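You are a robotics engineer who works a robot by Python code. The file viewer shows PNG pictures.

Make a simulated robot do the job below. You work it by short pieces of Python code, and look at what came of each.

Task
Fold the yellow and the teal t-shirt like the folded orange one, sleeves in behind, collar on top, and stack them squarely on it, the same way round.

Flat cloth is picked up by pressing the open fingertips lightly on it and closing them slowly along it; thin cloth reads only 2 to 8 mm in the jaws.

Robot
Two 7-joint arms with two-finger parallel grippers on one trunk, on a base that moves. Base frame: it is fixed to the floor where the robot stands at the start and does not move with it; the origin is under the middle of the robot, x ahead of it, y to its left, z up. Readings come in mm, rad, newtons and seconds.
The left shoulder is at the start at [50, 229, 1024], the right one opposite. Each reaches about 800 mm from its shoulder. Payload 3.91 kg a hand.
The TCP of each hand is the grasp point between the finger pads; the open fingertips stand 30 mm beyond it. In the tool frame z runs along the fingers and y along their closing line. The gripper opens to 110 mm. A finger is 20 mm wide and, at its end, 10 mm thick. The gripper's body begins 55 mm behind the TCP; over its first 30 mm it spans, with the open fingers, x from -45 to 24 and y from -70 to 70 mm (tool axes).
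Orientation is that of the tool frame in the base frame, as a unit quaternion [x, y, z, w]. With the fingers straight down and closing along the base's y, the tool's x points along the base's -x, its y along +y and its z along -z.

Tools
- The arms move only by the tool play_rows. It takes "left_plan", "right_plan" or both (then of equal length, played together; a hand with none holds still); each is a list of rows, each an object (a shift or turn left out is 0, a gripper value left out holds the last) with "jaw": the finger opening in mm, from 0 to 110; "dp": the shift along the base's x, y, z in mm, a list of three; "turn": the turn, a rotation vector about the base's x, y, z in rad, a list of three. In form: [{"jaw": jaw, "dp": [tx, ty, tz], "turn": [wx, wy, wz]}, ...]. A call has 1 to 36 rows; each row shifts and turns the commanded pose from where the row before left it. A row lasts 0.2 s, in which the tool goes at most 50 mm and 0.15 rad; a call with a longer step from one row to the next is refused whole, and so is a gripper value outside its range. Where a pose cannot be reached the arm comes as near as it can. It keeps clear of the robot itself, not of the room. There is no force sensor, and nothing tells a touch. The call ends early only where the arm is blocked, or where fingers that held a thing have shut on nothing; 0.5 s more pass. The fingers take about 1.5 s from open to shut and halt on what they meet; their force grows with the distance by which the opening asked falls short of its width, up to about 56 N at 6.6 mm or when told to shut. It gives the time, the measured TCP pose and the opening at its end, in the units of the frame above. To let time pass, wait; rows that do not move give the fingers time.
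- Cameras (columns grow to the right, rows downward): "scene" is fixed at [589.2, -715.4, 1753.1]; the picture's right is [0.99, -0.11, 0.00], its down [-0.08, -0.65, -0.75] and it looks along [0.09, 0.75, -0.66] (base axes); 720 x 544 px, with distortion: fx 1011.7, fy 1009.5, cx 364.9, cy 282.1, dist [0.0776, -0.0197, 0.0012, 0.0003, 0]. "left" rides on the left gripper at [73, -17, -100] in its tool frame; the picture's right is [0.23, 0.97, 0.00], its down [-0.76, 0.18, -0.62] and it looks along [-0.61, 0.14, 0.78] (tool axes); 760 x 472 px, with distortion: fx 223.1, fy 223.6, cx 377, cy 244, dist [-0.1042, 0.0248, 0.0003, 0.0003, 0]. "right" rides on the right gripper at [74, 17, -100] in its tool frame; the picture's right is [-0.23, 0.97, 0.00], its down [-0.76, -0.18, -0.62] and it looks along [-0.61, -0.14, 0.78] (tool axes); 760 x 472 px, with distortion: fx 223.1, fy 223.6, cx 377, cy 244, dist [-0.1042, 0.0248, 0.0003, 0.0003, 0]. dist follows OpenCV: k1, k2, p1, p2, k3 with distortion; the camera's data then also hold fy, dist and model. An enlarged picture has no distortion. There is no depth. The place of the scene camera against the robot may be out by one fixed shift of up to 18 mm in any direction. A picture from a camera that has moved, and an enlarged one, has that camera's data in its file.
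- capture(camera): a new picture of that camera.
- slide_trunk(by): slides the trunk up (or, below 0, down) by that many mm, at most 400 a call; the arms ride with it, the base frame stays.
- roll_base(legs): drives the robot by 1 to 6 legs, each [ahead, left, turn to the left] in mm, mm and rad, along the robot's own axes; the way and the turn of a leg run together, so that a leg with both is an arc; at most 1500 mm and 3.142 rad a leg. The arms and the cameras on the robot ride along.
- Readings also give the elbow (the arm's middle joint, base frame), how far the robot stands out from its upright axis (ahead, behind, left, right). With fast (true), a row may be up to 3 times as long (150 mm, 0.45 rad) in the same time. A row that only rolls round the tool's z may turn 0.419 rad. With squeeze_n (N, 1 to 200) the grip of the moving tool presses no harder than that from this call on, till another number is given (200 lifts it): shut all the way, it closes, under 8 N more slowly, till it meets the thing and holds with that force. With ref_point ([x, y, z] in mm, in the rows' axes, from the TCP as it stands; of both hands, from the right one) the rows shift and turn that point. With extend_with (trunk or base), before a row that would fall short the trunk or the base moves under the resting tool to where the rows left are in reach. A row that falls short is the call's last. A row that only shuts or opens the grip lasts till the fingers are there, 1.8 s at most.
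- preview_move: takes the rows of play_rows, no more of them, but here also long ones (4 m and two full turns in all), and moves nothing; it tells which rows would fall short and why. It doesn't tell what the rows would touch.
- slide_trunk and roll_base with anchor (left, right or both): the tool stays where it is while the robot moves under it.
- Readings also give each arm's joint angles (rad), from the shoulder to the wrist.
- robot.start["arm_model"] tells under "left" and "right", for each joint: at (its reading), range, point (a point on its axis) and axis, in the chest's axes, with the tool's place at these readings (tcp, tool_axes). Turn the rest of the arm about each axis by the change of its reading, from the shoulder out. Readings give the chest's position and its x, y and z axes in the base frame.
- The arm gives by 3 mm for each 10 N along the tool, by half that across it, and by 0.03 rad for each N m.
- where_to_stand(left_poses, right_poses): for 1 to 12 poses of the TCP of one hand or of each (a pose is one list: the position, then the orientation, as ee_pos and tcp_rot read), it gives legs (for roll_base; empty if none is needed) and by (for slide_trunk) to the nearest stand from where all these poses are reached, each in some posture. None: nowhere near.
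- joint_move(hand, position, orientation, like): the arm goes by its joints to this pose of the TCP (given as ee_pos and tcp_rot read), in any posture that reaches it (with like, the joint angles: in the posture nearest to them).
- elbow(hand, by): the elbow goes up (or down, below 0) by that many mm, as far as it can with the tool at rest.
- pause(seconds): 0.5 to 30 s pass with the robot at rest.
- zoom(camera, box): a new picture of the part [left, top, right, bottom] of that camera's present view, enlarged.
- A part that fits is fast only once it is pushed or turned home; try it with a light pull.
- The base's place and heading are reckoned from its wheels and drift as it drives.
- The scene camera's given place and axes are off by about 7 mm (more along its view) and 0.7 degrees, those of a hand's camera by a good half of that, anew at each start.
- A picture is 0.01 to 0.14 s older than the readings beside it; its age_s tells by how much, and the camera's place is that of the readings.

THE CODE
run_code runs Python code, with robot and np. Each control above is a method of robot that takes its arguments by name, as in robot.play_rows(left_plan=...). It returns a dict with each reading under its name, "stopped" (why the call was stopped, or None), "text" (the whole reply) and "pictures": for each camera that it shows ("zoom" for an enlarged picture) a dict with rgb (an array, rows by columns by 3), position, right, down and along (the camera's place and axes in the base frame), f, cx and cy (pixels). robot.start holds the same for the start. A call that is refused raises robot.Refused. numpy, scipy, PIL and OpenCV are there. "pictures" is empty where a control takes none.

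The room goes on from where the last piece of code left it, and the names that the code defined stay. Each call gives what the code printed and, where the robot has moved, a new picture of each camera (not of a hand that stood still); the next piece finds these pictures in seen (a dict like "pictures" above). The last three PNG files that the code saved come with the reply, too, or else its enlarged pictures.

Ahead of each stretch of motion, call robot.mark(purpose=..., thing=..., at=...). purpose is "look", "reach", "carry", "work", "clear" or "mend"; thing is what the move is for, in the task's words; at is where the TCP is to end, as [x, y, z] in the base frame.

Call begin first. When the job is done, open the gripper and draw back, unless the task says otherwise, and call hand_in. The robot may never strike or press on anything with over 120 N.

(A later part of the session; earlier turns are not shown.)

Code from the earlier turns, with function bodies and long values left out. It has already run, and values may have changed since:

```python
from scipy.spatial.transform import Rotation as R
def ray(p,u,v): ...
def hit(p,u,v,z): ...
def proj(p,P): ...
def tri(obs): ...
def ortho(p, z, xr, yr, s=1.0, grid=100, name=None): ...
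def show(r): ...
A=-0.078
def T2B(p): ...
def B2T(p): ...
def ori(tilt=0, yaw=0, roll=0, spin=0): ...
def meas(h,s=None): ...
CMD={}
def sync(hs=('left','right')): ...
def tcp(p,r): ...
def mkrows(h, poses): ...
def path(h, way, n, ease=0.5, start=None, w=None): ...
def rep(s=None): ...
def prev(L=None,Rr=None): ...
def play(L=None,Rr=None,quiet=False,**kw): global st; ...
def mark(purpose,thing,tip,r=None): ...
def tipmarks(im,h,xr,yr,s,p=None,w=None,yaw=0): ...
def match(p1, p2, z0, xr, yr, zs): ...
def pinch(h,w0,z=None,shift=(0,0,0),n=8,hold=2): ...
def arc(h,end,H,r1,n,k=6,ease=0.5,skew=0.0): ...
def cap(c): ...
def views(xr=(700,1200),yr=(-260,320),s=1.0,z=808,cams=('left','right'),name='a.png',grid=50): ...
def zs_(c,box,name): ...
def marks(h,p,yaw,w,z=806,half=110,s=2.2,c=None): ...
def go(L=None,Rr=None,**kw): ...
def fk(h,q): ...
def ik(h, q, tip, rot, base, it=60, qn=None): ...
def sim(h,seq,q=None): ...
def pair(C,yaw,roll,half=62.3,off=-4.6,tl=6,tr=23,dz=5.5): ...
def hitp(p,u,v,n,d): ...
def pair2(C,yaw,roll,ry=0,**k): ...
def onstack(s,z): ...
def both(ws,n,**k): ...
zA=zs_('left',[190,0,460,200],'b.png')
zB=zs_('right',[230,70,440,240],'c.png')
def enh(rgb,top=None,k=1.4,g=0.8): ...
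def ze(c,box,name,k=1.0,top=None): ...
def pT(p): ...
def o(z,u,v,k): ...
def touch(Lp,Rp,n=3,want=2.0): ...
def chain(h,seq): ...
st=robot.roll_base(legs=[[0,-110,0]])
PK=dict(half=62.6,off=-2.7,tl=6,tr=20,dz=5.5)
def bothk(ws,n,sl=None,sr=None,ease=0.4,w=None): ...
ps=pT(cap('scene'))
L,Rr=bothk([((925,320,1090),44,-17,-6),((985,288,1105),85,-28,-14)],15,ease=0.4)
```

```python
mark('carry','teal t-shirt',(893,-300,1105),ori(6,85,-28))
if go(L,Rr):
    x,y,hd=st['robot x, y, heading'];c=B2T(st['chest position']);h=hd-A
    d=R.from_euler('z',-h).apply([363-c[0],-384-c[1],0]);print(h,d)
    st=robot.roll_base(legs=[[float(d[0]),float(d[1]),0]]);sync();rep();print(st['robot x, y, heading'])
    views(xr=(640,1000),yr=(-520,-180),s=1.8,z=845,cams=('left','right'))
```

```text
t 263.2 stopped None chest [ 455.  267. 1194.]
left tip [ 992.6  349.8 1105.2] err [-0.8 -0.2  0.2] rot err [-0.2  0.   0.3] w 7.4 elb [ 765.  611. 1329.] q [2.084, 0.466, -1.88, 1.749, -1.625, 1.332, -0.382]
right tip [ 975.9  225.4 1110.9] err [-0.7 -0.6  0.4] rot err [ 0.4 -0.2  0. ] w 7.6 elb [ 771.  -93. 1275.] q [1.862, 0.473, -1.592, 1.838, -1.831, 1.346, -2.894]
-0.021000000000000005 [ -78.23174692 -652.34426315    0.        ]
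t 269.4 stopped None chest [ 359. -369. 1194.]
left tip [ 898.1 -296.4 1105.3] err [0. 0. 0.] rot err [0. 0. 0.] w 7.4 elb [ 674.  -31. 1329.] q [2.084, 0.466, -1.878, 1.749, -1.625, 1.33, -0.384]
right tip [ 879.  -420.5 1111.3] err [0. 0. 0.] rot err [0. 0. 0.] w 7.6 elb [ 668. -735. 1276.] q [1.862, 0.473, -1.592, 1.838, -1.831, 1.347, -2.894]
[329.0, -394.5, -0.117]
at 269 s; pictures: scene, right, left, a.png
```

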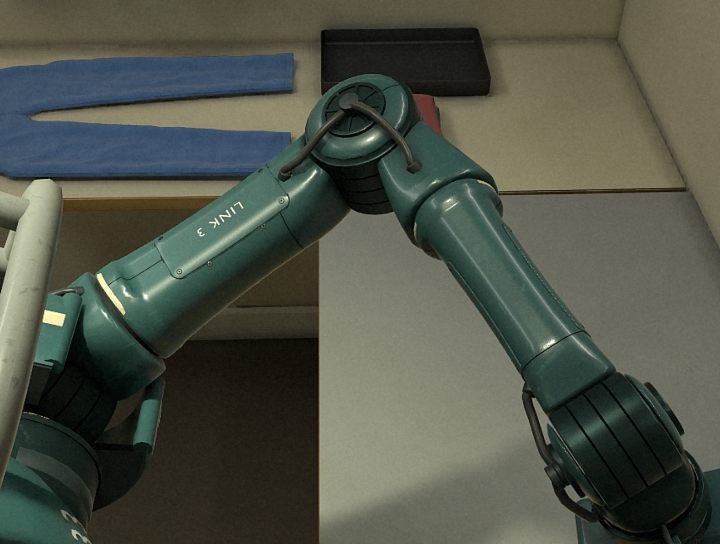

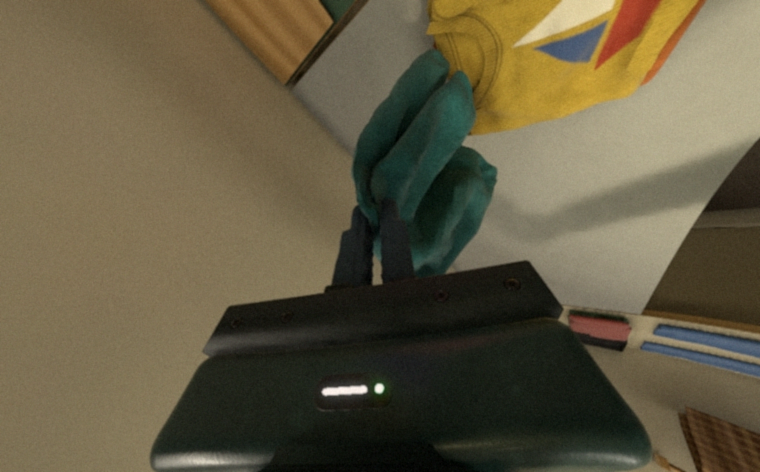

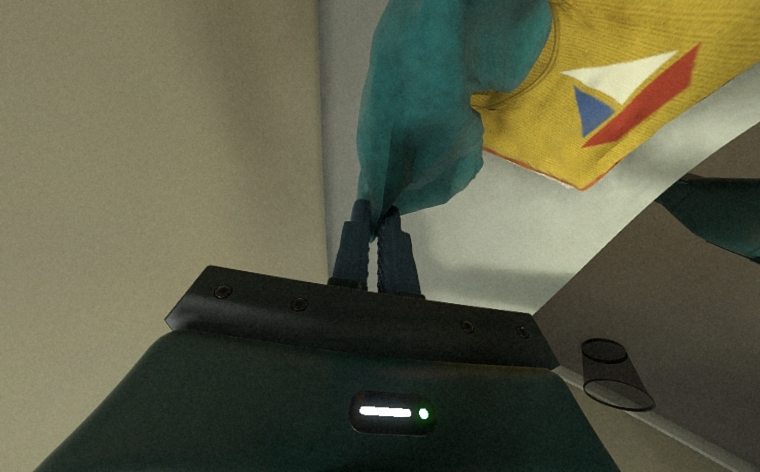

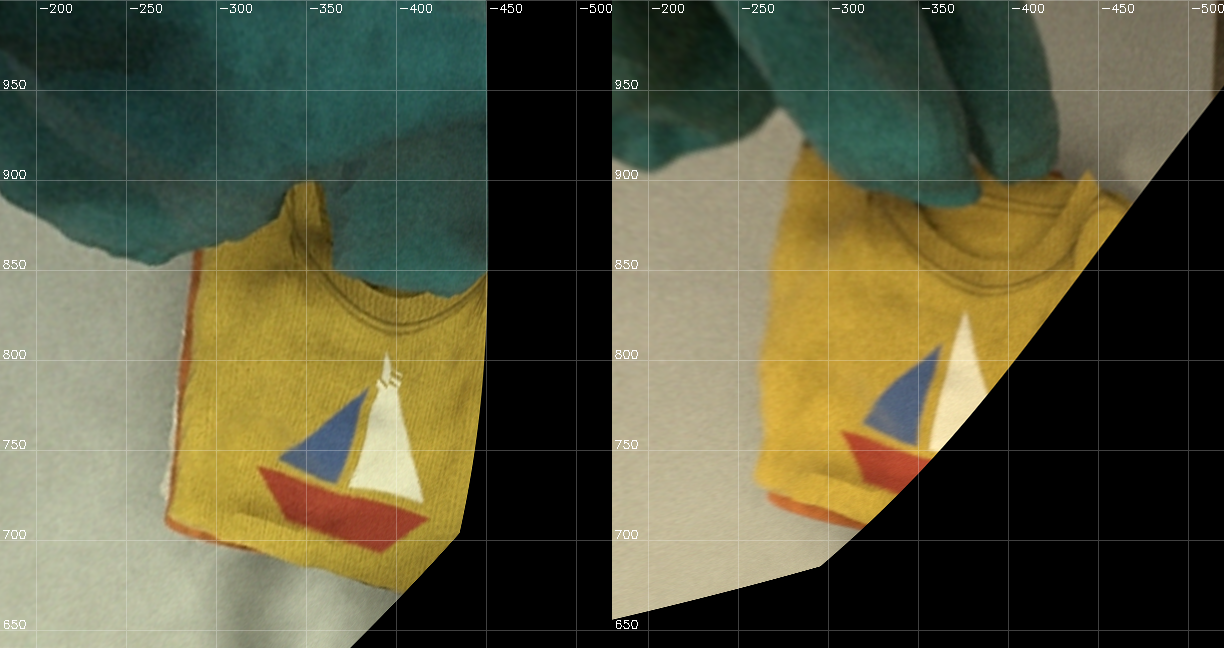

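```python
nL=ze('left',[470,0,760,210],'z1.png',1.4);nR=ze('right',[410,0,720,150],'z2.png',1.4)
```

```text
at 272 s; pictures: z1.png, z2.png
```

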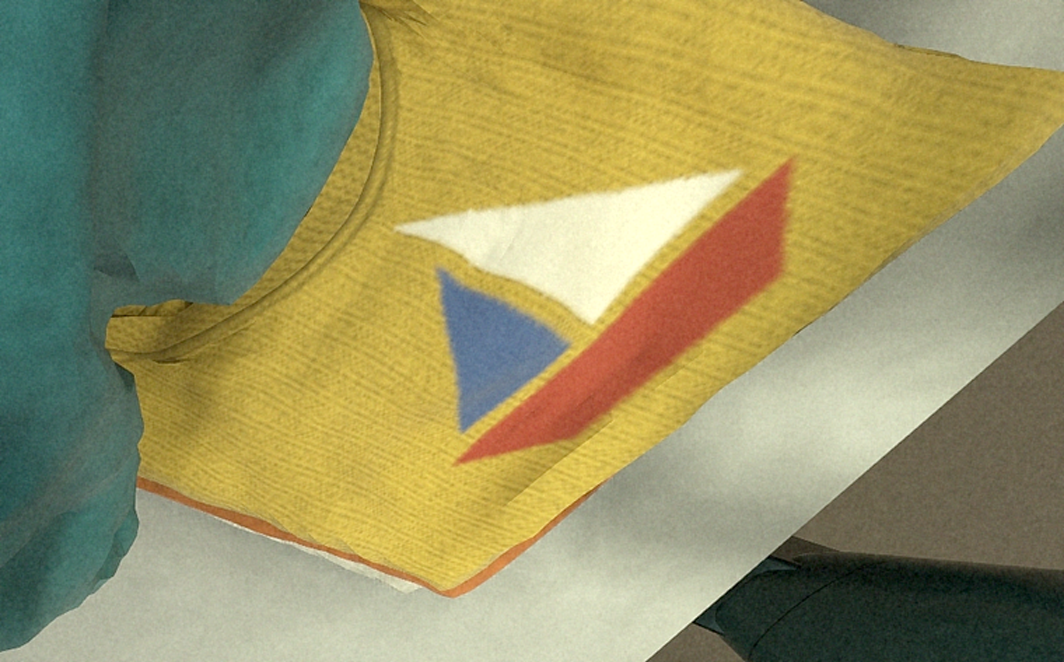

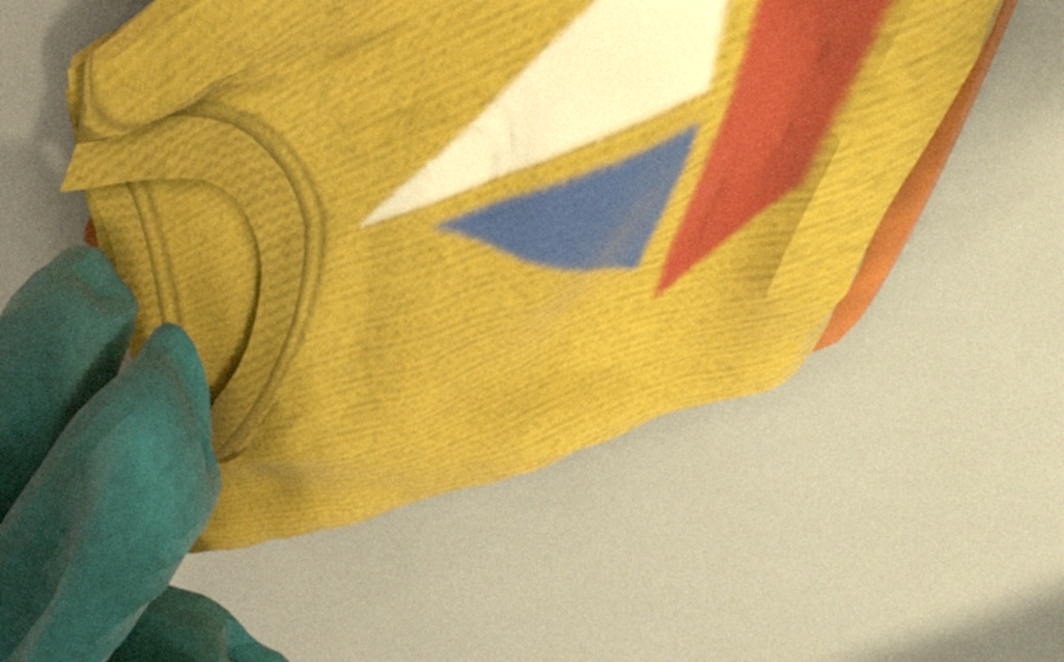

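```python
oA,oB=pT(zA),pT(zB);k=1.4
old={'top':((463,274),(465,491)),'hullR':((712,36),(552,323)),'hullL':((721,444),(698,485)),'blue':((517,293),(510,497)),'wout':((689,67),(545,337)),'bout':((702,413),(668,477)),'onl':((866,541),(858,455))}
new={'top':((396,229),(361,226)),'hullR':((793,158),None),'hullL':((455,465),(658,295)),'blue':((440,267),(440,227)),'wout':((742,170),None),'bout':((463,431),(639,266)),'onl':((453,597),(835,342))}
O={};N={}
for n in old:
    O[n],e=tri([o(oA,*old[n][0],k),o(oB,*old[n][1],k)]);s=f'{n} old {O[n].round(1)} {e[0]:.1f}'
    hl=hit(nL,new[n][0][0]/k,new[n][0][1]/k,O[n][2]);ho=hit(oA,old[n][0][0]/k,old[n][0][1]/k,O[n][2]);s+=f' | Lshift {(hl-ho)[:2].round(1)}'
    if new[n][1]:
        N[n],e=tri([o(nL,*new[n][0],k),o(nR,*new[n][1],k)]);s+=f' new {N[n].round(1)} {e[0]:.1f} d {(N[n]-O[n]).round(1)}'
    print(s)
print('orange old corners',[hit(oB,u/k,v/k,836).round() for u,v in((858,455),(595,86),(242,370))])
print('yellow old corners',[hit(oB,u/k,v/k,855).round() for u,v in((818,490),(595,135),(208,410))],[hit(oA,u/k,v/k,855).round() for u,v in((833,550),(350,575))])
pl=pT(cap('left'));print('table edge',hit(pl,535,314,801).round(),hit(pl,660,196,801).round(),hit(pl,755,122,801).round())
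```

```text
top old [ 810.9 -376.2  890.8] 2.8 | Lshift [ -0.5 -17.3] new [ 813.5 -393.2  905.2] 4.4 d [  2.5 -17.   14.3]
hullR old [ 731.1 -398.5  889.1] 2.4 | Lshift [ -2.6 -16.2]
hullL old [ 751.7 -315.6  882.5] 3.1 | Lshift [  0.5 -14.1] new [ 758.  -331.9  897.1] 4.4 d [  6.3 -16.3  14.6]
blue old [ 794.2 -367.7  897.6] 2.3 | Lshift [ -0.7 -16.9] new [ 797.4 -384.8  912.1] 3.9 d [  3.2 -17.   14.5]
wout old [ 738.  -395.9  887. ] 2.6 | Lshift [ -1.7 -16.3]
bout old [ 755.7 -326.3  883.5] 3.8 | Lshift [  1.7 -15.1] new [ 761.7 -342.1  896.7] 3.9 d [  6.1 -15.9  13.2]
onl old [ 711.4 -266.6  858.9] 4.2 | Lshift [  5.2 -11.7] new [ 722.8 -281.4  873.1] 4.4 d [ 11.5 -14.8  14.2]
orange old corners [array([ 726., -249.,  836.]), array([ 702., -418.,  836.]), array([ 883., -447.,  836.])]
yellow old corners [array([ 740., -260.,  855.]), array([ 702., -415.,  855.]), array([ 891., -451.,  855.])] [array([ 721., -261.,  855.]), array([ 935., -294.,  855.])]
table edge [617.  26. 801.] [ 608. -280.  801.] [ 608. -364.  801.]
at 272 s; pictures: none, as the robot has not moved
```

```python
pr=pT(cap('right'));pl=pT(cap('left'));print(pr['position'],pl['position'])
for n,px in(('collar half low corner',(432,50)),('hem half low',(459,72)),('hem far',(496,172))):
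    print(n,[hit(pr,*px,z).round() for z in (910,930,950,970)])
for n,px in(('L hem a',(483,165)),('L hem b',(548,30))):
    print(n,[hit(pl,*px,z).round() for z in (930,950,970)])
ax=np.array([np.cos(np.radians(-8)),np.sin(np.radians(-8)),0]);N0=np.array([694,-350,0.]);lat=np.array([-ax[1],ax[0],0])
PK.update(off=1.5,half=63.5)
W=[(onstack(197,1066)+lat*13,85,-28,-14),(onstack(173,1034)+lat*12,85,-28,-13),(onstack(112,974)+lat*8,85,-30,-8),(onstack(56,916)+lat*3,85,-32,-2)]
L,Rr=bothk(W,16,ease=0.6);prev(L,Rr)
l2,r2=bothk(W+[(onstack(20,884),85,-32,0),(onstack(-5,888),85,-27,0),(onstack(-28,896),85,-20,0),(onstack(-35,930),80,-12,0)],30);prev(l2,r2)
```

```text
[ 770.76325303 -494.34444245 1185.9       ] [ 843.77899899 -376.19576137 1221.1       ]
collar half low corner [array([ 882., -437.,  910.]), array([ 874., -441.,  930.]), array([ 866., -445.,  950.]), array([ 858., -449.,  970.])]
hem half low [array([ 868., -403.,  910.]), array([ 861., -409.,  930.]), array([ 854., -416.,  950.]), array([ 847., -423.,  970.])]
hem far [array([ 882., -249.,  910.]), array([ 874., -267.,  930.]), array([ 866., -285.,  950.]), array([ 858., -302.,  970.])]
L hem a [array([ 848., -291.,  930.]), array([ 848., -297.,  950.]), array([ 847., -303.,  970.])]
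L hem b [array([ 837., -417.,  930.]), array([ 837., -414.,  950.]), array([ 838., -411.,  970.])]
left_plan 16 max step 20.7 0.008
right_plan 16 max step 20.7 0.022
every row is in reach
left_plan 30 max step 19.2 0.047
right_plan 30 max step 18.4 0.049
every row is in reach
at 272 s; pictures: scene
```

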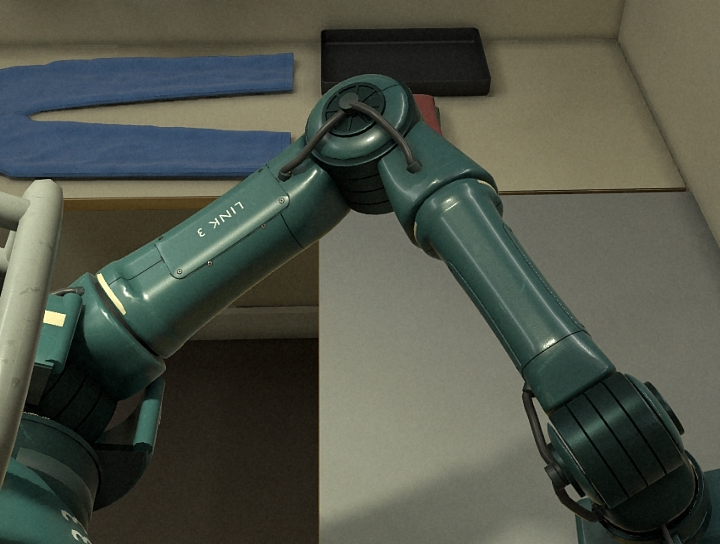

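```python
W=[(onstack(214,1072)+lat*12,85,-28,-16),(onstack(182,1040)+lat*12,85,-28,-14),(onstack(116,986)+lat*8,85,-30,-8),(onstack(56,926)+lat*3,85,-32,-2)]
L,Rr=bothk(W,19,ease=0.6)
mark('carry','teal t-shirt',*pair2(onstack(20,880),85,-32,0,**PK)[0])
if go(L,Rr):
    views(xr=(620,980),yr=(-530,-200),s=1.8,z=850,cams=('left','right'))
```

```text
t 276.1 stopped None chest [ 359. -370. 1193.]
left tip [ 753.4 -291.8  926.2] err [-0.3 -0.3  0.2] rot err [0.2 0.1 0. ] w 7.4 elb [ 707.  -48. 1256.] q [1.824, 0.405, -2.133, 2.318, -2.234, 1.37, 0.415]
right tip [ 745.3 -418.2  931.6] err [-0.7 -0.   0.1] rot err [-0.   0.1 -0.1] w 7.6 elb [ 668. -756. 1177.] q [1.534, 0.546, -1.89, 2.347, -2.499, 1.304, -2.529]
at 276 s; pictures: scene, right, left, a.png
```

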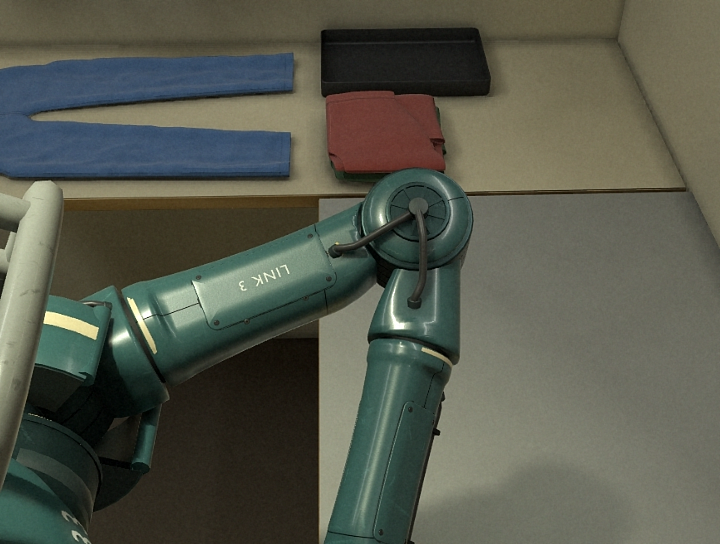

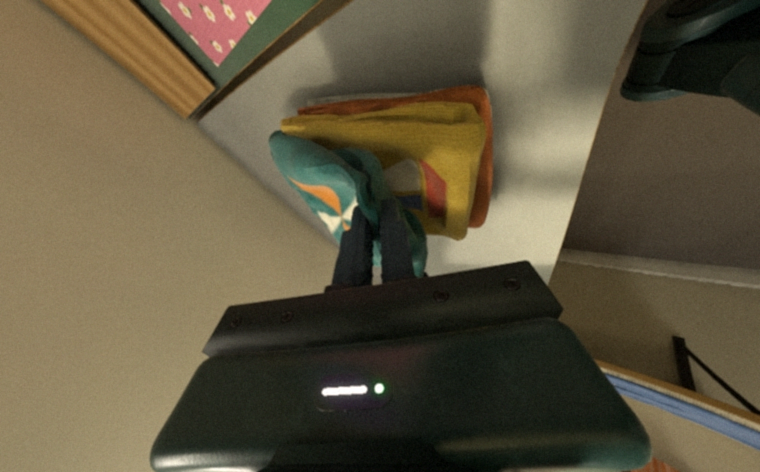

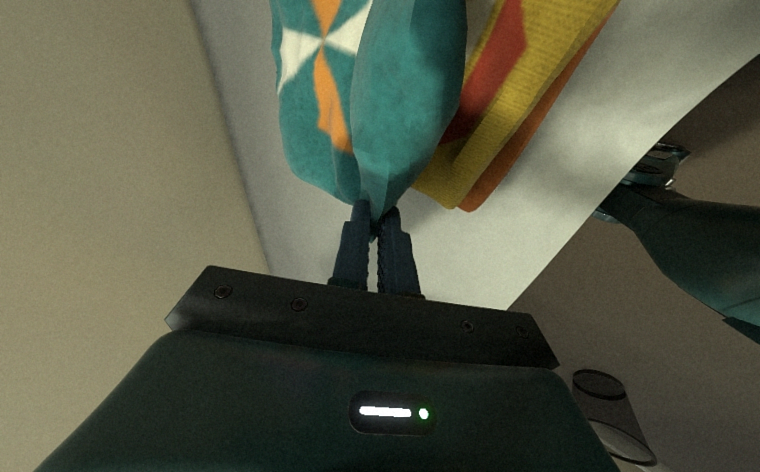

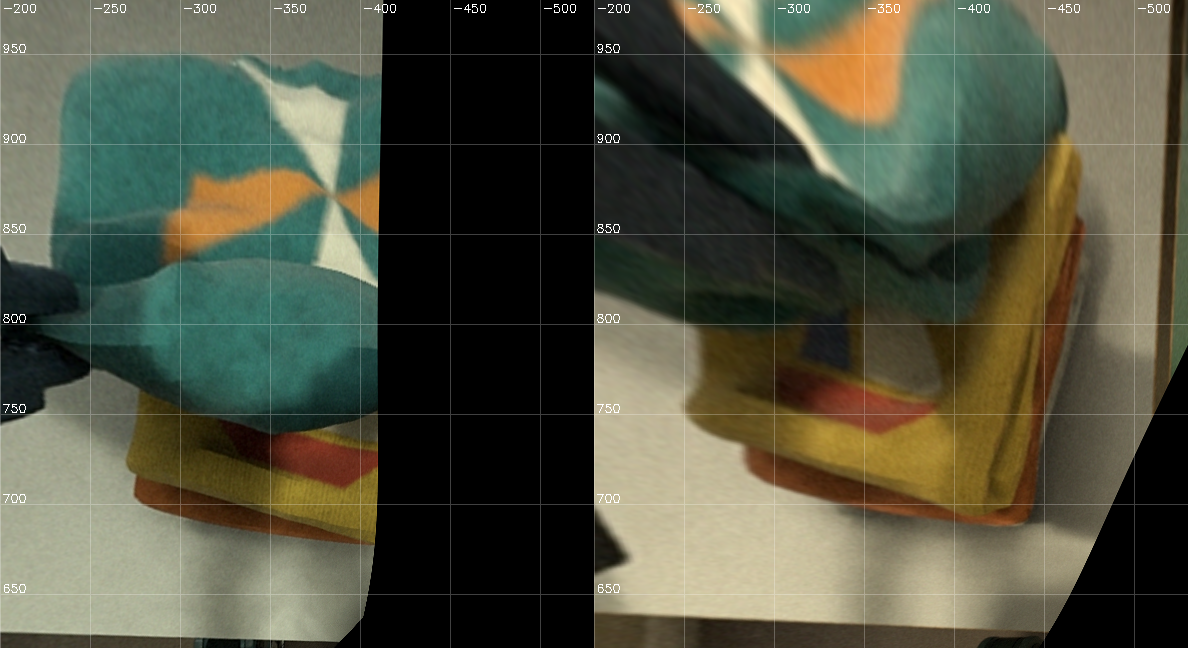

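```python
mL=ze('left',[250,0,640,240],'z1.png',1.4);mR=ze('right',[250,70,520,260],'z2.png',1.4)
pr=pT(cap('right'));pl=pT(cap('left'));print(pr['position'],pl['position'])
for z in (825,832,840):
    print(z,'L',[hit(pl,*px,z).round() for px in((470,212),(545,100),(615,12))],'R',[hit(pr,*px,z).round() for px in((486,224),(493,150),(487,89),(297,110))])
print('table edge L',hit(pl,510,306,801).round(),hit(pl,700,98,801).round(),'R',hit(pr,551,284,804).round(),hit(pr,625,55,804).round())
```

```text
[ 650.20928357 -511.18933631 1002.6       ] [ 692.32162947 -372.38587697 1037.7       ]
825 L [array([ 705., -262.,  825.]), array([ 686., -366.,  825.]), array([ 675., -408.,  825.])] R [array([ 721., -256.,  825.]), array([ 698., -371.,  825.]), array([ 695., -426.,  825.]), array([ 891., -465.,  825.])]
832 L [array([ 705., -265.,  832.]), array([ 686., -366.,  832.]), array([ 675., -407.,  832.])] R [array([ 718., -266.,  832.]), array([ 696., -377.,  832.]), array([ 693., -429.,  832.]), array([ 882., -467.,  832.])]
840 L [array([ 704., -270.,  840.]), array([ 687., -366.,  840.]), array([ 676., -406.,  840.])] R [array([ 715., -277.,  840.]), array([ 694., -383.,  840.]), array([ 691., -433.,  840.]), array([ 871., -469.,  840.])]
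table edge L [ 612. -147.  801.] [ 608. -377.  801.] R [635. -50. 804.] [ 623. -413.  804.]
at 280 s; pictures: z1.png, z2.png
```

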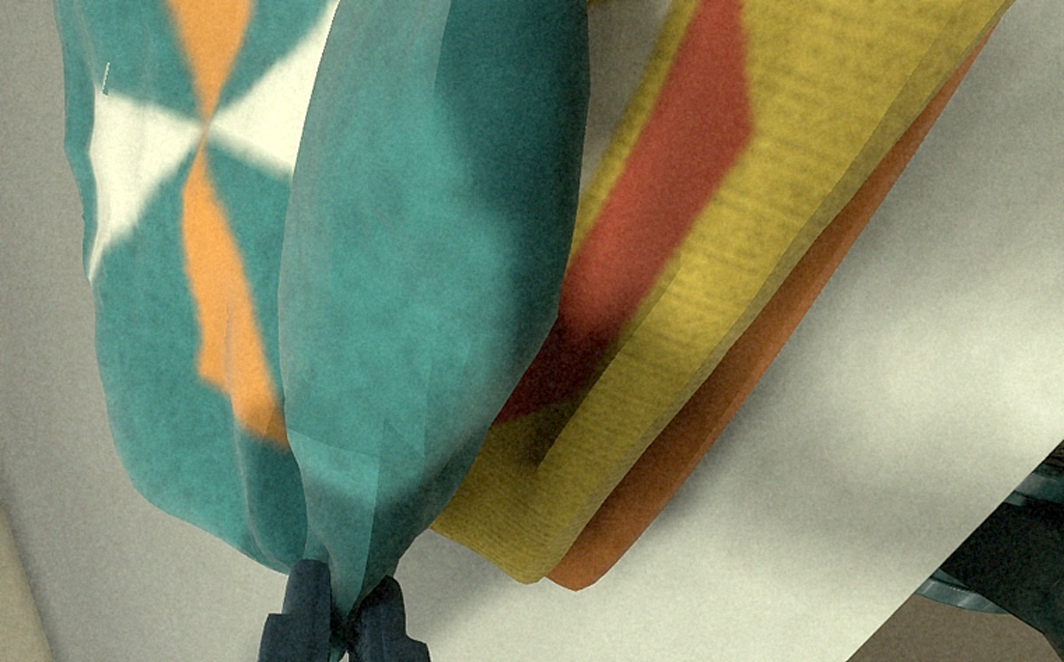

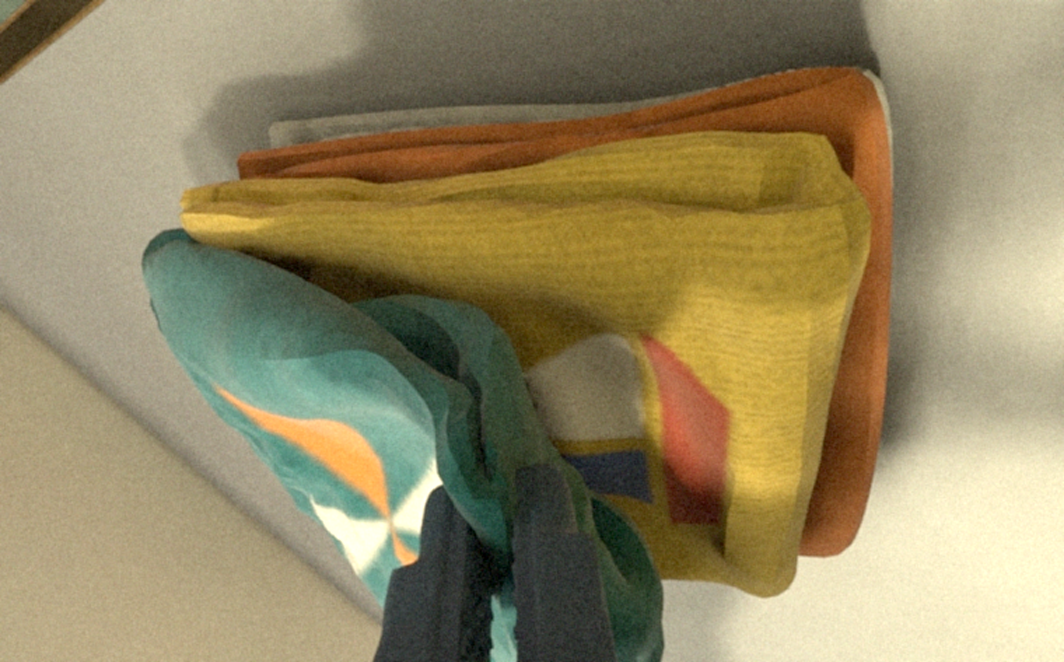

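```python
def shifted(p,d):
    q=dict(p);q['position']=list(np.array(p['position'])+d);return q
for d in ((-12,0,-4),(-12,3,-4)):
    mRs=shifted(mR,np.array(d,float))
    print(d)
    for n,a,b in(('pinwheel',(205,133),(391,525)),('white tip L',(92,283),(372,578)),('white tip R',(92,93),(313,503)),('orange nl',(577,590),(845,550)),('yellow nl',(530,583),(778,597)),('hull bottom R',(752,130),(728,402)),('hull L',(497,425),(675,522))):
        X,e=tri([o(mL,*a,1.4),o(mRs,*b,1.4)]);print(n,X.round(),round(e[0],1))
print('L shoulder',[hit(mL,140/1.4,495/1.4,z).round() for z in (870,885,900,915)])
print('R shoulder',[hit(mRs,150/1.4,245/1.4,z).round() for z in (860,875,890)])
print('yellow R shoulder',[hit(mRs,185/1.4,205/1.4,z).round() for z in (845,855,865)])
print('orange R shoulder',[hit(mRs,240/1.4,155/1.4,z).round() for z in (825,832,840)],'grey',hit(mRs,272/1.4,125/1.4,806).round(),hit(mRs,872/1.4,72/1.4,812).round())
```

```text
(-12, 0, -4)
pinwheel [ 815. -380.  910.] 0.5
white tip L [ 858. -345.  913.] 1.3
white tip R [ 855. -385.  906.] 0.2
orange nl [ 707. -266.  833.] 2.7
yellow nl [ 721. -279.  864.] 3.3
hull bottom R [ 708. -389.  875.] 1.3
hull L [ 746. -325.  865.] 2.8
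(-12, 3, -4)
pinwheel [ 812. -379.  912.] 0.2
white tip L [ 854. -345.  915.] 2.0
white tip R [ 852. -385.  908.] 0.8
orange nl [ 706. -268.  836.] 2.2
yellow nl [ 720. -280.  866.] 2.7
hull bottom R [ 707. -389.  877.] 0.6
hull L [ 745. -325.  867.] 2.2
L shoulder [array([ 908., -251.,  870.]), array([ 889., -262.,  885.]), array([ 870., -273.,  900.]), array([ 850., -284.,  915.])]
R shoulder [array([ 894., -462.,  860.]), array([ 866., -467.,  875.]), array([ 839., -472.,  890.])]
yellow R shoulder [array([ 884., -464.,  845.]), array([ 868., -466.,  855.]), array([ 852., -469.,  865.])]
orange R shoulder [array([ 870., -464.,  825.]), array([ 861., -465.,  832.]), array([ 850., -468.,  840.])] grey [ 870. -462.  806.] [ 687. -420.  812.]
at 280 s; pictures: none, as the robot has not moved
```

```python
L=path('left',[((735,-290,905),ori(6,85,-32)),((719,-288,878),ori(6,85,-33))],6,ease=1)
Rr=path('right',[((728,-416,911),ori(20,84,-32)),((713,-415,885),ori(20,85,-33))],6,ease=1)
mark('carry','teal t-shirt',*L[-1][:2])
if go(L,Rr):
    mL=ze('left',[250,0,640,240],'z1.png',1.4);mR=ze('right',[230,60,520,260],'z2.png',1.4)
```

```text
t 282.0 stopped None chest [ 359. -370. 1193.]
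left tip [ 719.5 -288.5  877.9] err [ 0.5 -0.5 -0.1] rot err [ 0.   0.2 -0. ] w 7.4 elb [ 718.  -66. 1212.] q [1.676, 0.34, -2.225, 2.353, -2.431, 1.452, 0.579]
right tip [ 712.7 -414.9  885.4] err [-0.3  0.1  0.4] rot err [-0.2  0.2 -0.1] w 7.6 elb [ 669. -745. 1139.] q [1.405, 0.503, -2.004, 2.368, -2.726, 1.354, -2.445]
at 282 s; pictures: scene, right, left, z1.png, z2.png
```

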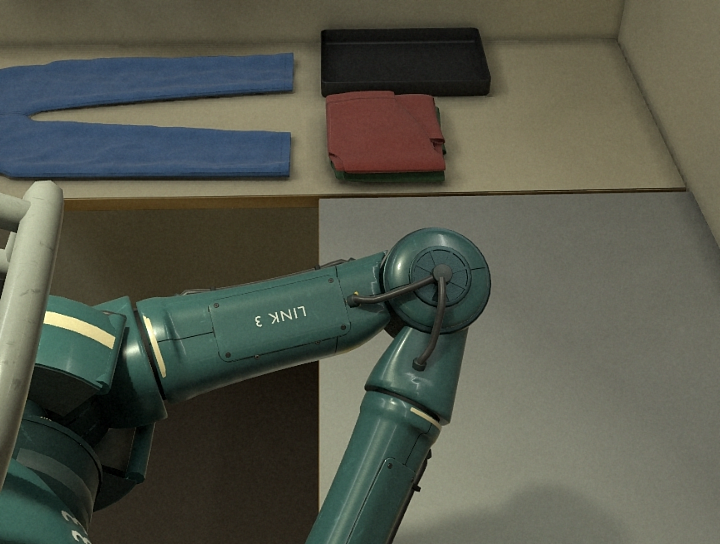

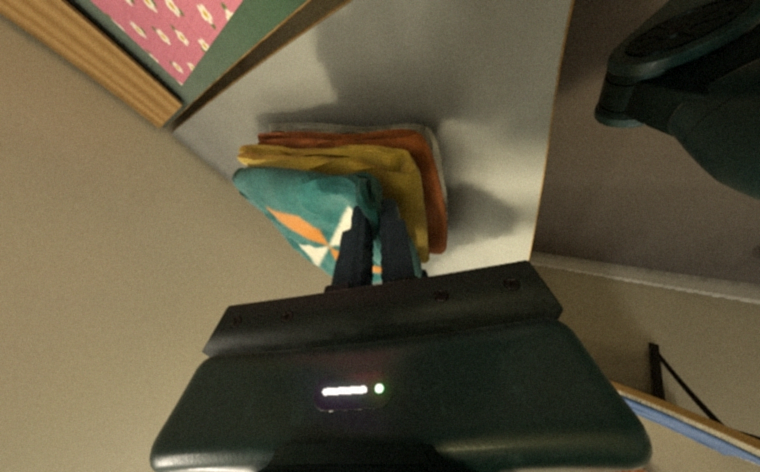

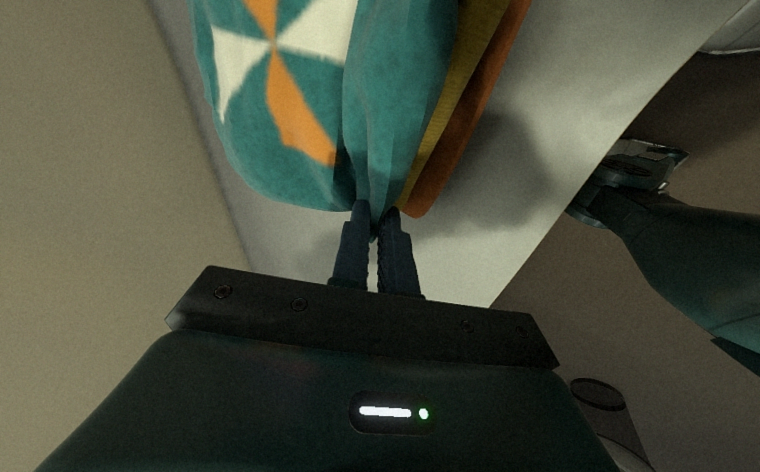

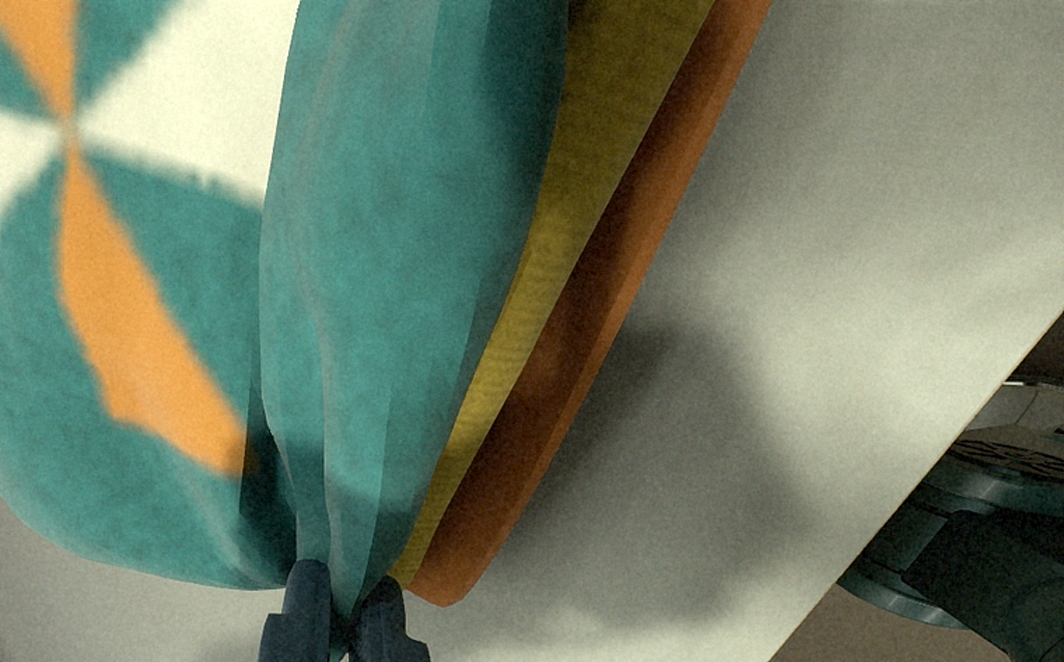

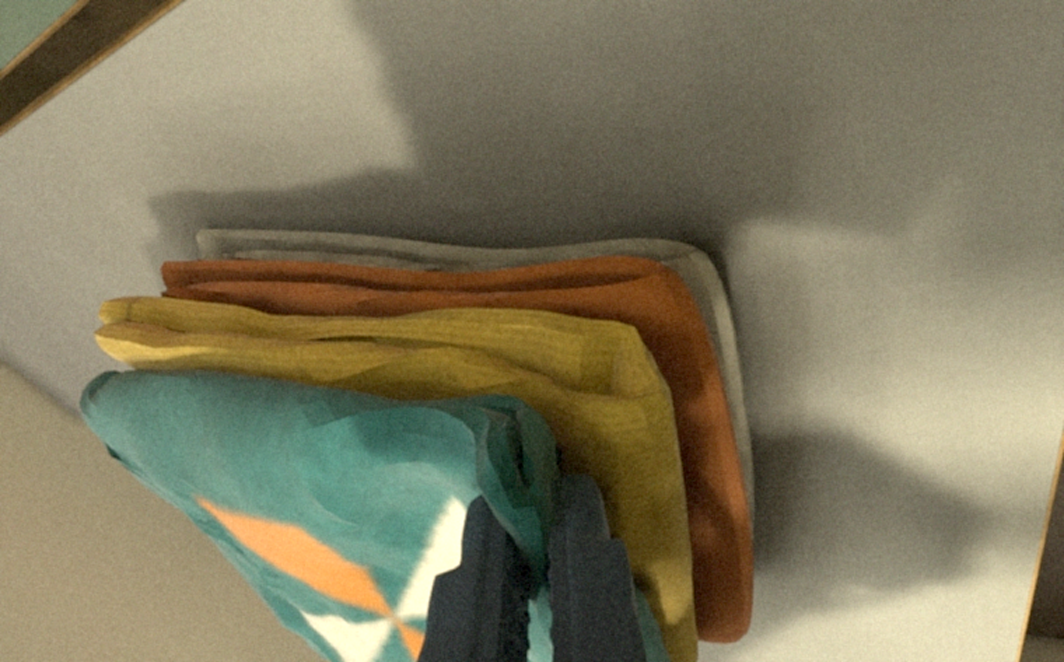

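```python
PK.update(off=2.0)
L=[(CMD['left'][0]+[0,0,3],CMD['left'][1],24),(CMD['left'][0]+[-2,0,5],CMD['left'][1],None)]
Rr=[(CMD['right'][0]+[0,0,3],CMD['right'][1],24),(CMD['right'][0]+[-2,0,5],CMD['right'][1],None)]
l,r_=bothk([(onstack(-2,887),85,-28,0),(onstack(-26,896),85,-20,0),(onstack(-33,935),80,-12,0,50),(onstack(25,1040),64,-8,0)],14,sl=L[-1][:2],sr=Rr[-1][:2],w=[.22,.44,.64,1])
mark('clear','teal t-shirt',*l[-1][:2])
if go(L+l,Rr+r_):
    views(xr=(640,1000),yr=(-530,-200),s=1.8,z=880,cams=('left','right'))
```

```text
t 286.1 stopped None chest [ 359. -370. 1193.]
left tip [ 744.3 -295.6 1040.7] err [-0.3 -0.1  0.7] rot err [-0.   0.4 -0.3] w 50.4 elb [ 675.   -8. 1306.] q [2.011, 0.55, -1.808, 2.107, -1.415, 1.414, -0.487]
right tip [ 692.4 -411.4 1046. ] err [-0.5  0.1  0.5] rot err [-0.2 -0.1  0.1] w 50.5 elb [ 659. -764. 1248.] q [1.772, 0.579, -1.525, 2.339, -1.663, 1.367, -2.48]
at 286 s; pictures: scene, right, left, a.png
```

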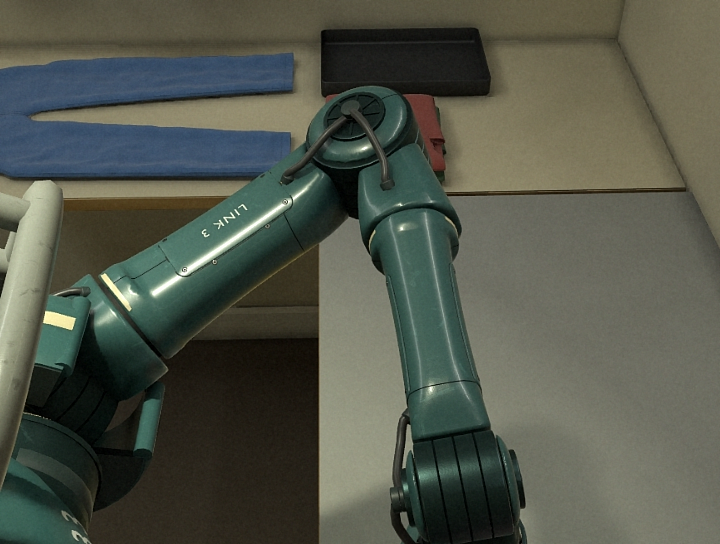

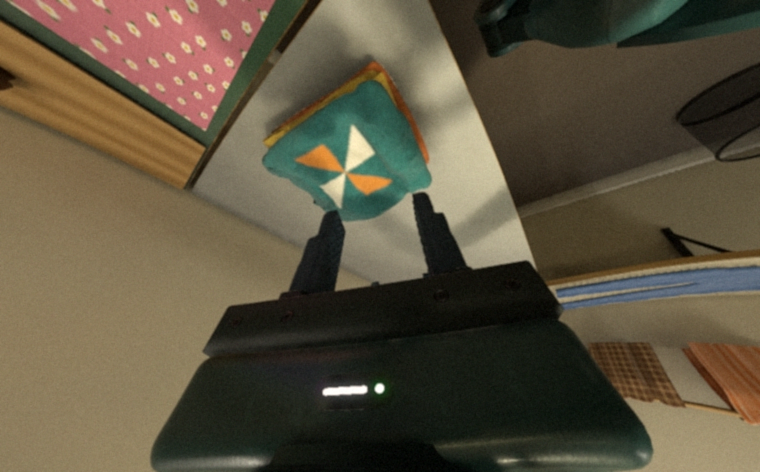

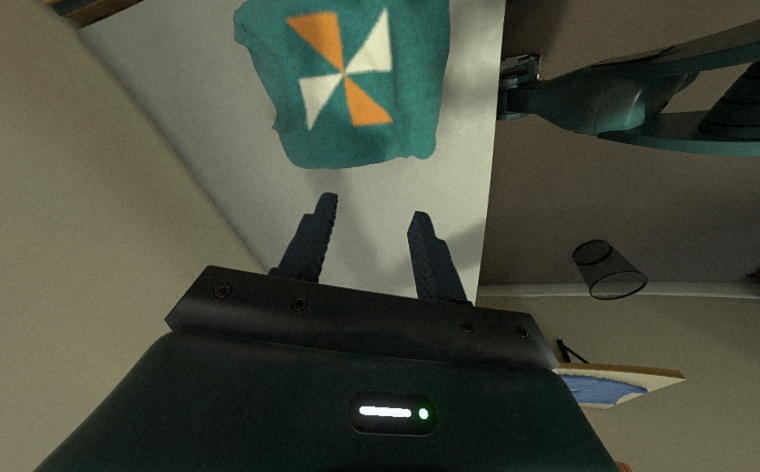

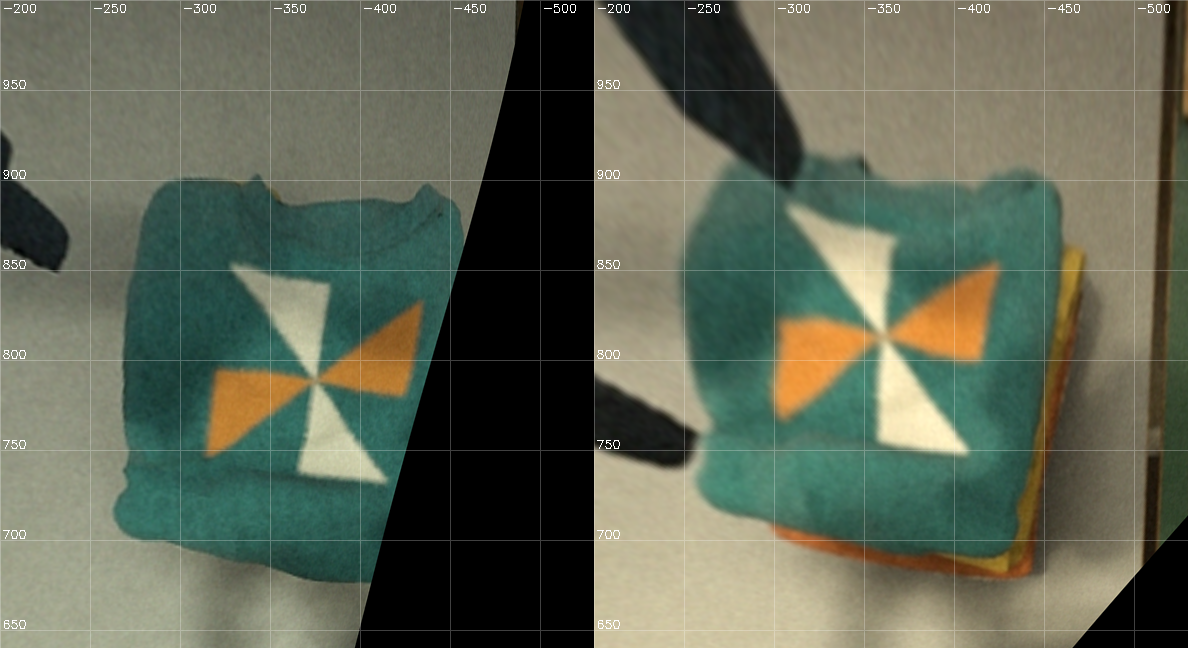

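```python
fL=ze('left',[200,0,490,190],'z1.png',1.5);fR=ze('right',[235,50,465,230],'z2.png',1.5)
print(fL['position'],fR['position'])
```

```text
[ 705.8818805 -372.6299918 1164.7      ] [ 611.89742872 -497.13189067 1140.4       ]
at 286 s; pictures: z1.png, z2.png
```

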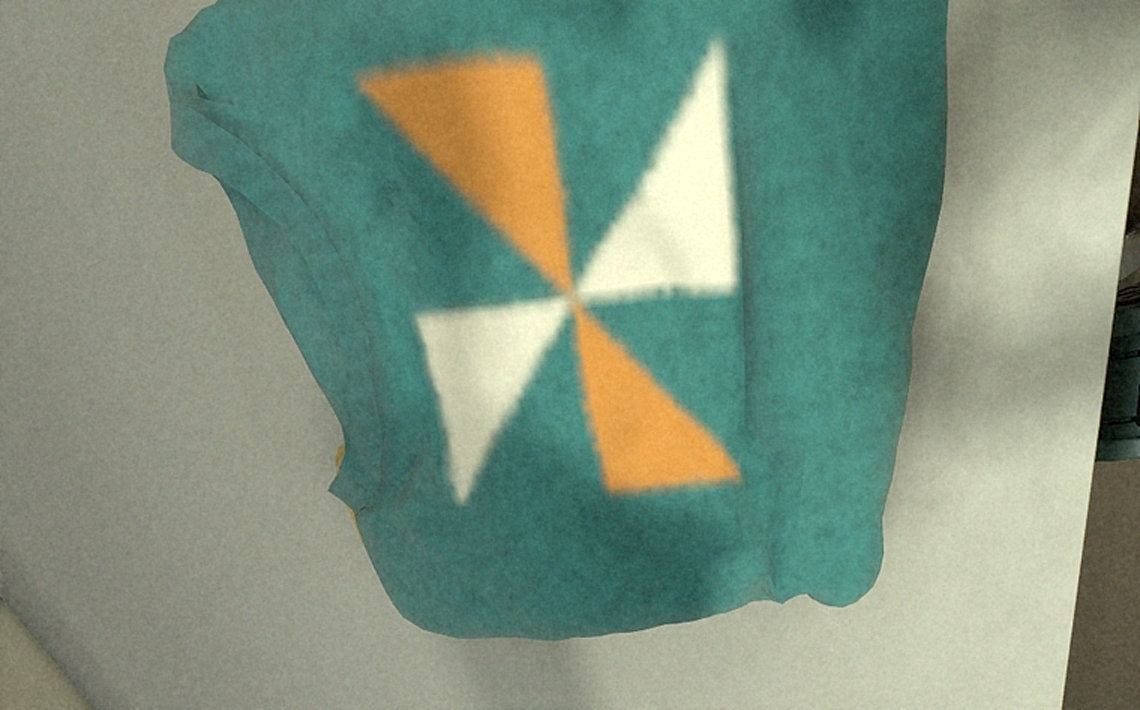

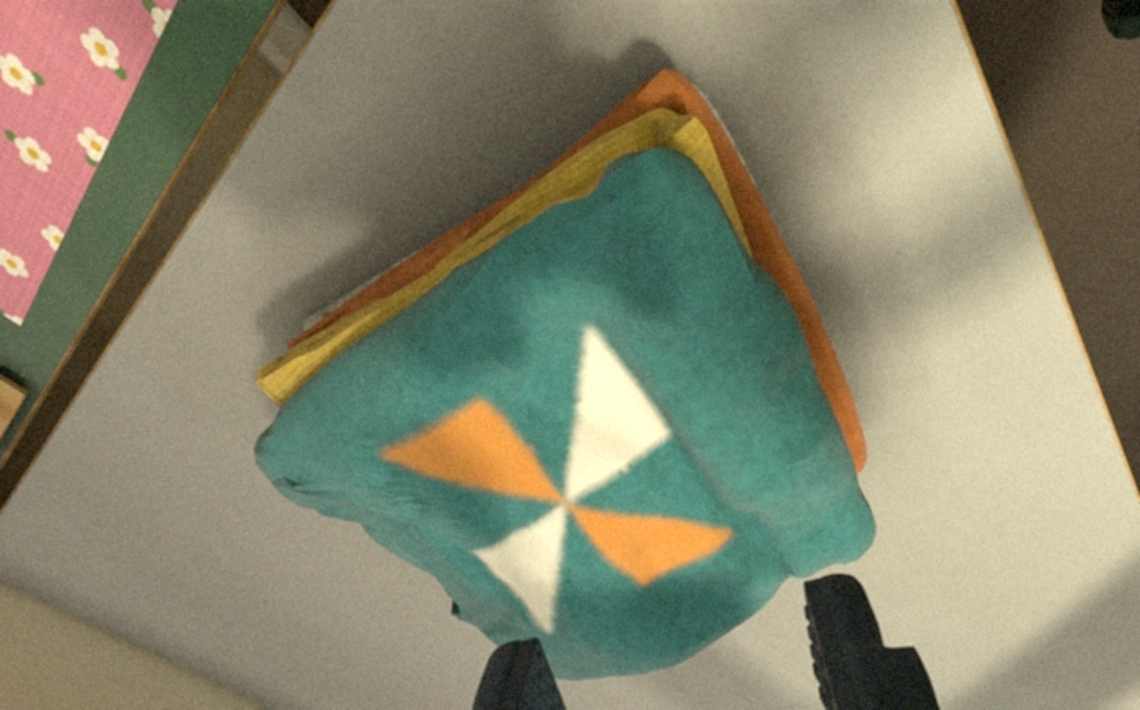

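```python
fRs=shifted(fR,np.array([-12,2,-4.]))
P={}
for n,a,b in(('pinwheel',(574,298),(566,502)),('white far tip',(462,505),(550,633)),('white far c',(417,315),(476,552)),('orange R tip',(357,78),(381,455)),('orange R c',(542,56),(482,398)),('white near tip',(717,38),(590,325)),('white near c',(737,292),(670,432)),('orange L tip',(741,479),(732,532)),('orange L c',(611,493),(646,585)),('neck L',(329,490),(453,612)),('neck R seam',(200,92),(292,484)),('near L corner',(865,597),(868,555)),('notch',(783,602),(793,575))):
    X,e=tri([o(fL,*a,1.5),o(fRs,*b,1.5)]);P[n]=X;d=X-np.array([694,-347.5,0]);a10=np.radians(-10)
    print(f'{n:15s}',X.round(),round(e[0],1),'s,l',round(d[0]*np.cos(a10)+d[1]*np.sin(a10)),round(-d[0]*np.sin(a10)+d[1]*np.cos(a10)))
for n,px,zs__ in(('orange nr',(667,70),(828,835)),('orange nl',(862,468),(828,835)),('yellow nr',(690,118),(855,865)),('teal nr',(665,150),(872,885)),('yellow fr',(257,380),(845,855)),('teal fr',(256,455),(860,875))):
    print(n,[hit(fRs,px[0]/1.5,px[1]/1.5,z).round() for z in zs__])
```

```text
pinwheel        [ 780. -373.  905.] 1.4 s,l 89 -11
white far tip   [ 834. -332.  914.] 0.6 s,l 135 40
white far c     [ 827. -380.  908.] 1.8 s,l 136 -9
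orange R tip    [ 822. -429.  899.] 1.9 s,l 140 -58
orange R c      [ 773. -420.  900.] 1.8 s,l 90 -57
white near tip  [ 729. -412.  893.] 2.4 s,l 46 -57
white near c    [ 736. -364.  890.] 0.7 s,l 44 -9
orange L tip    [ 743. -317.  897.] 0.5 s,l 43 39
orange L c      [ 784. -323.  907.] 1.1 s,l 85 40
neck L          [ 911. -341.  867.] 0.8 s,l 213 45
neck R seam     [ 874. -441.  888.] 1.6 s,l 194 -61
near L corner   [ 707. -270.  896.] 0.2 s,l -1 79
notch           [ 739. -274.  892.] 2.6 s,l 31 80
orange nr [array([ 683., -429.,  828.]), array([ 681., -430.,  835.])]
orange nl [array([ 712., -258.,  828.]), array([ 709., -264.,  835.])]
yellow nr [array([ 678., -422.,  855.]), array([ 675., -424.,  865.])]
teal nr [array([ 684., -425.,  872.]), array([ 680., -428.,  885.])]
yellow fr [array([ 878., -466.,  845.]), array([ 868., -467.,  855.])]
teal fr [array([ 900., -451.,  860.]), array([ 884., -454.,  875.])]
at 286 s; pictures: none, as the robot has not moved
```

```python
L=path('left',[((730,-130,1060),ori(0,0,0),90)],11,ease=0.6)
Rr=path('right',[((700,-570,1075),ori(0,0,0),90)],11,ease=0.6)
mark('clear','stack of t-shirts',*L[-1][:2])
if go(L,Rr):
    pl=pT(cap('left'));pr=pT(cap('right'))
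    for c,p_,nm in(('left',pl,'z1.png'),('right',pr,'z2.png')):
        q=proj(p_,np.array([[u,v,z] for u in(660,940) for v in(-490,-240) for z in (800,910)],float))
        x0,y0=np.maximum(q.min(0),0);x1,y1=np.minimum(q.max(0),[760,472]);print(c,x0,y0,x1,y1)
        globals()['g'+c]=ze(c,[int(x0),int(y0),int(x1),int(y1)],nm,1.5)
```

```text
t 288.7 stopped None chest [ 359. -370. 1195.]
left tip [ 730.3 -129.8 1060.1] err [0.3 0.2 0.1] rot err [-0.   0.2 -0.1] w 90.4 elb [ 569.  122. 1255.] q [2.0, 1.122, -1.759, 2.154, -1.304, 1.641, -2.08]
right tip [ 699.3 -570.9 1074.6] err [-0.7 -0.9 -0.4] rot err [-0.   0.1 -0.1] w 89.5 elb [ 582. -845. 1256.] q [1.88, 0.93, -1.555, 2.18, -1.265, 1.679, -1.911]
left 0.0 0.0 311.8724542213036 258.94481518819
right 421.6736047235297 29.255822900720716 689.7072848794157 267.62786682092207
at 289 s; pictures: scene, right, left, z1.png, z2.png
```

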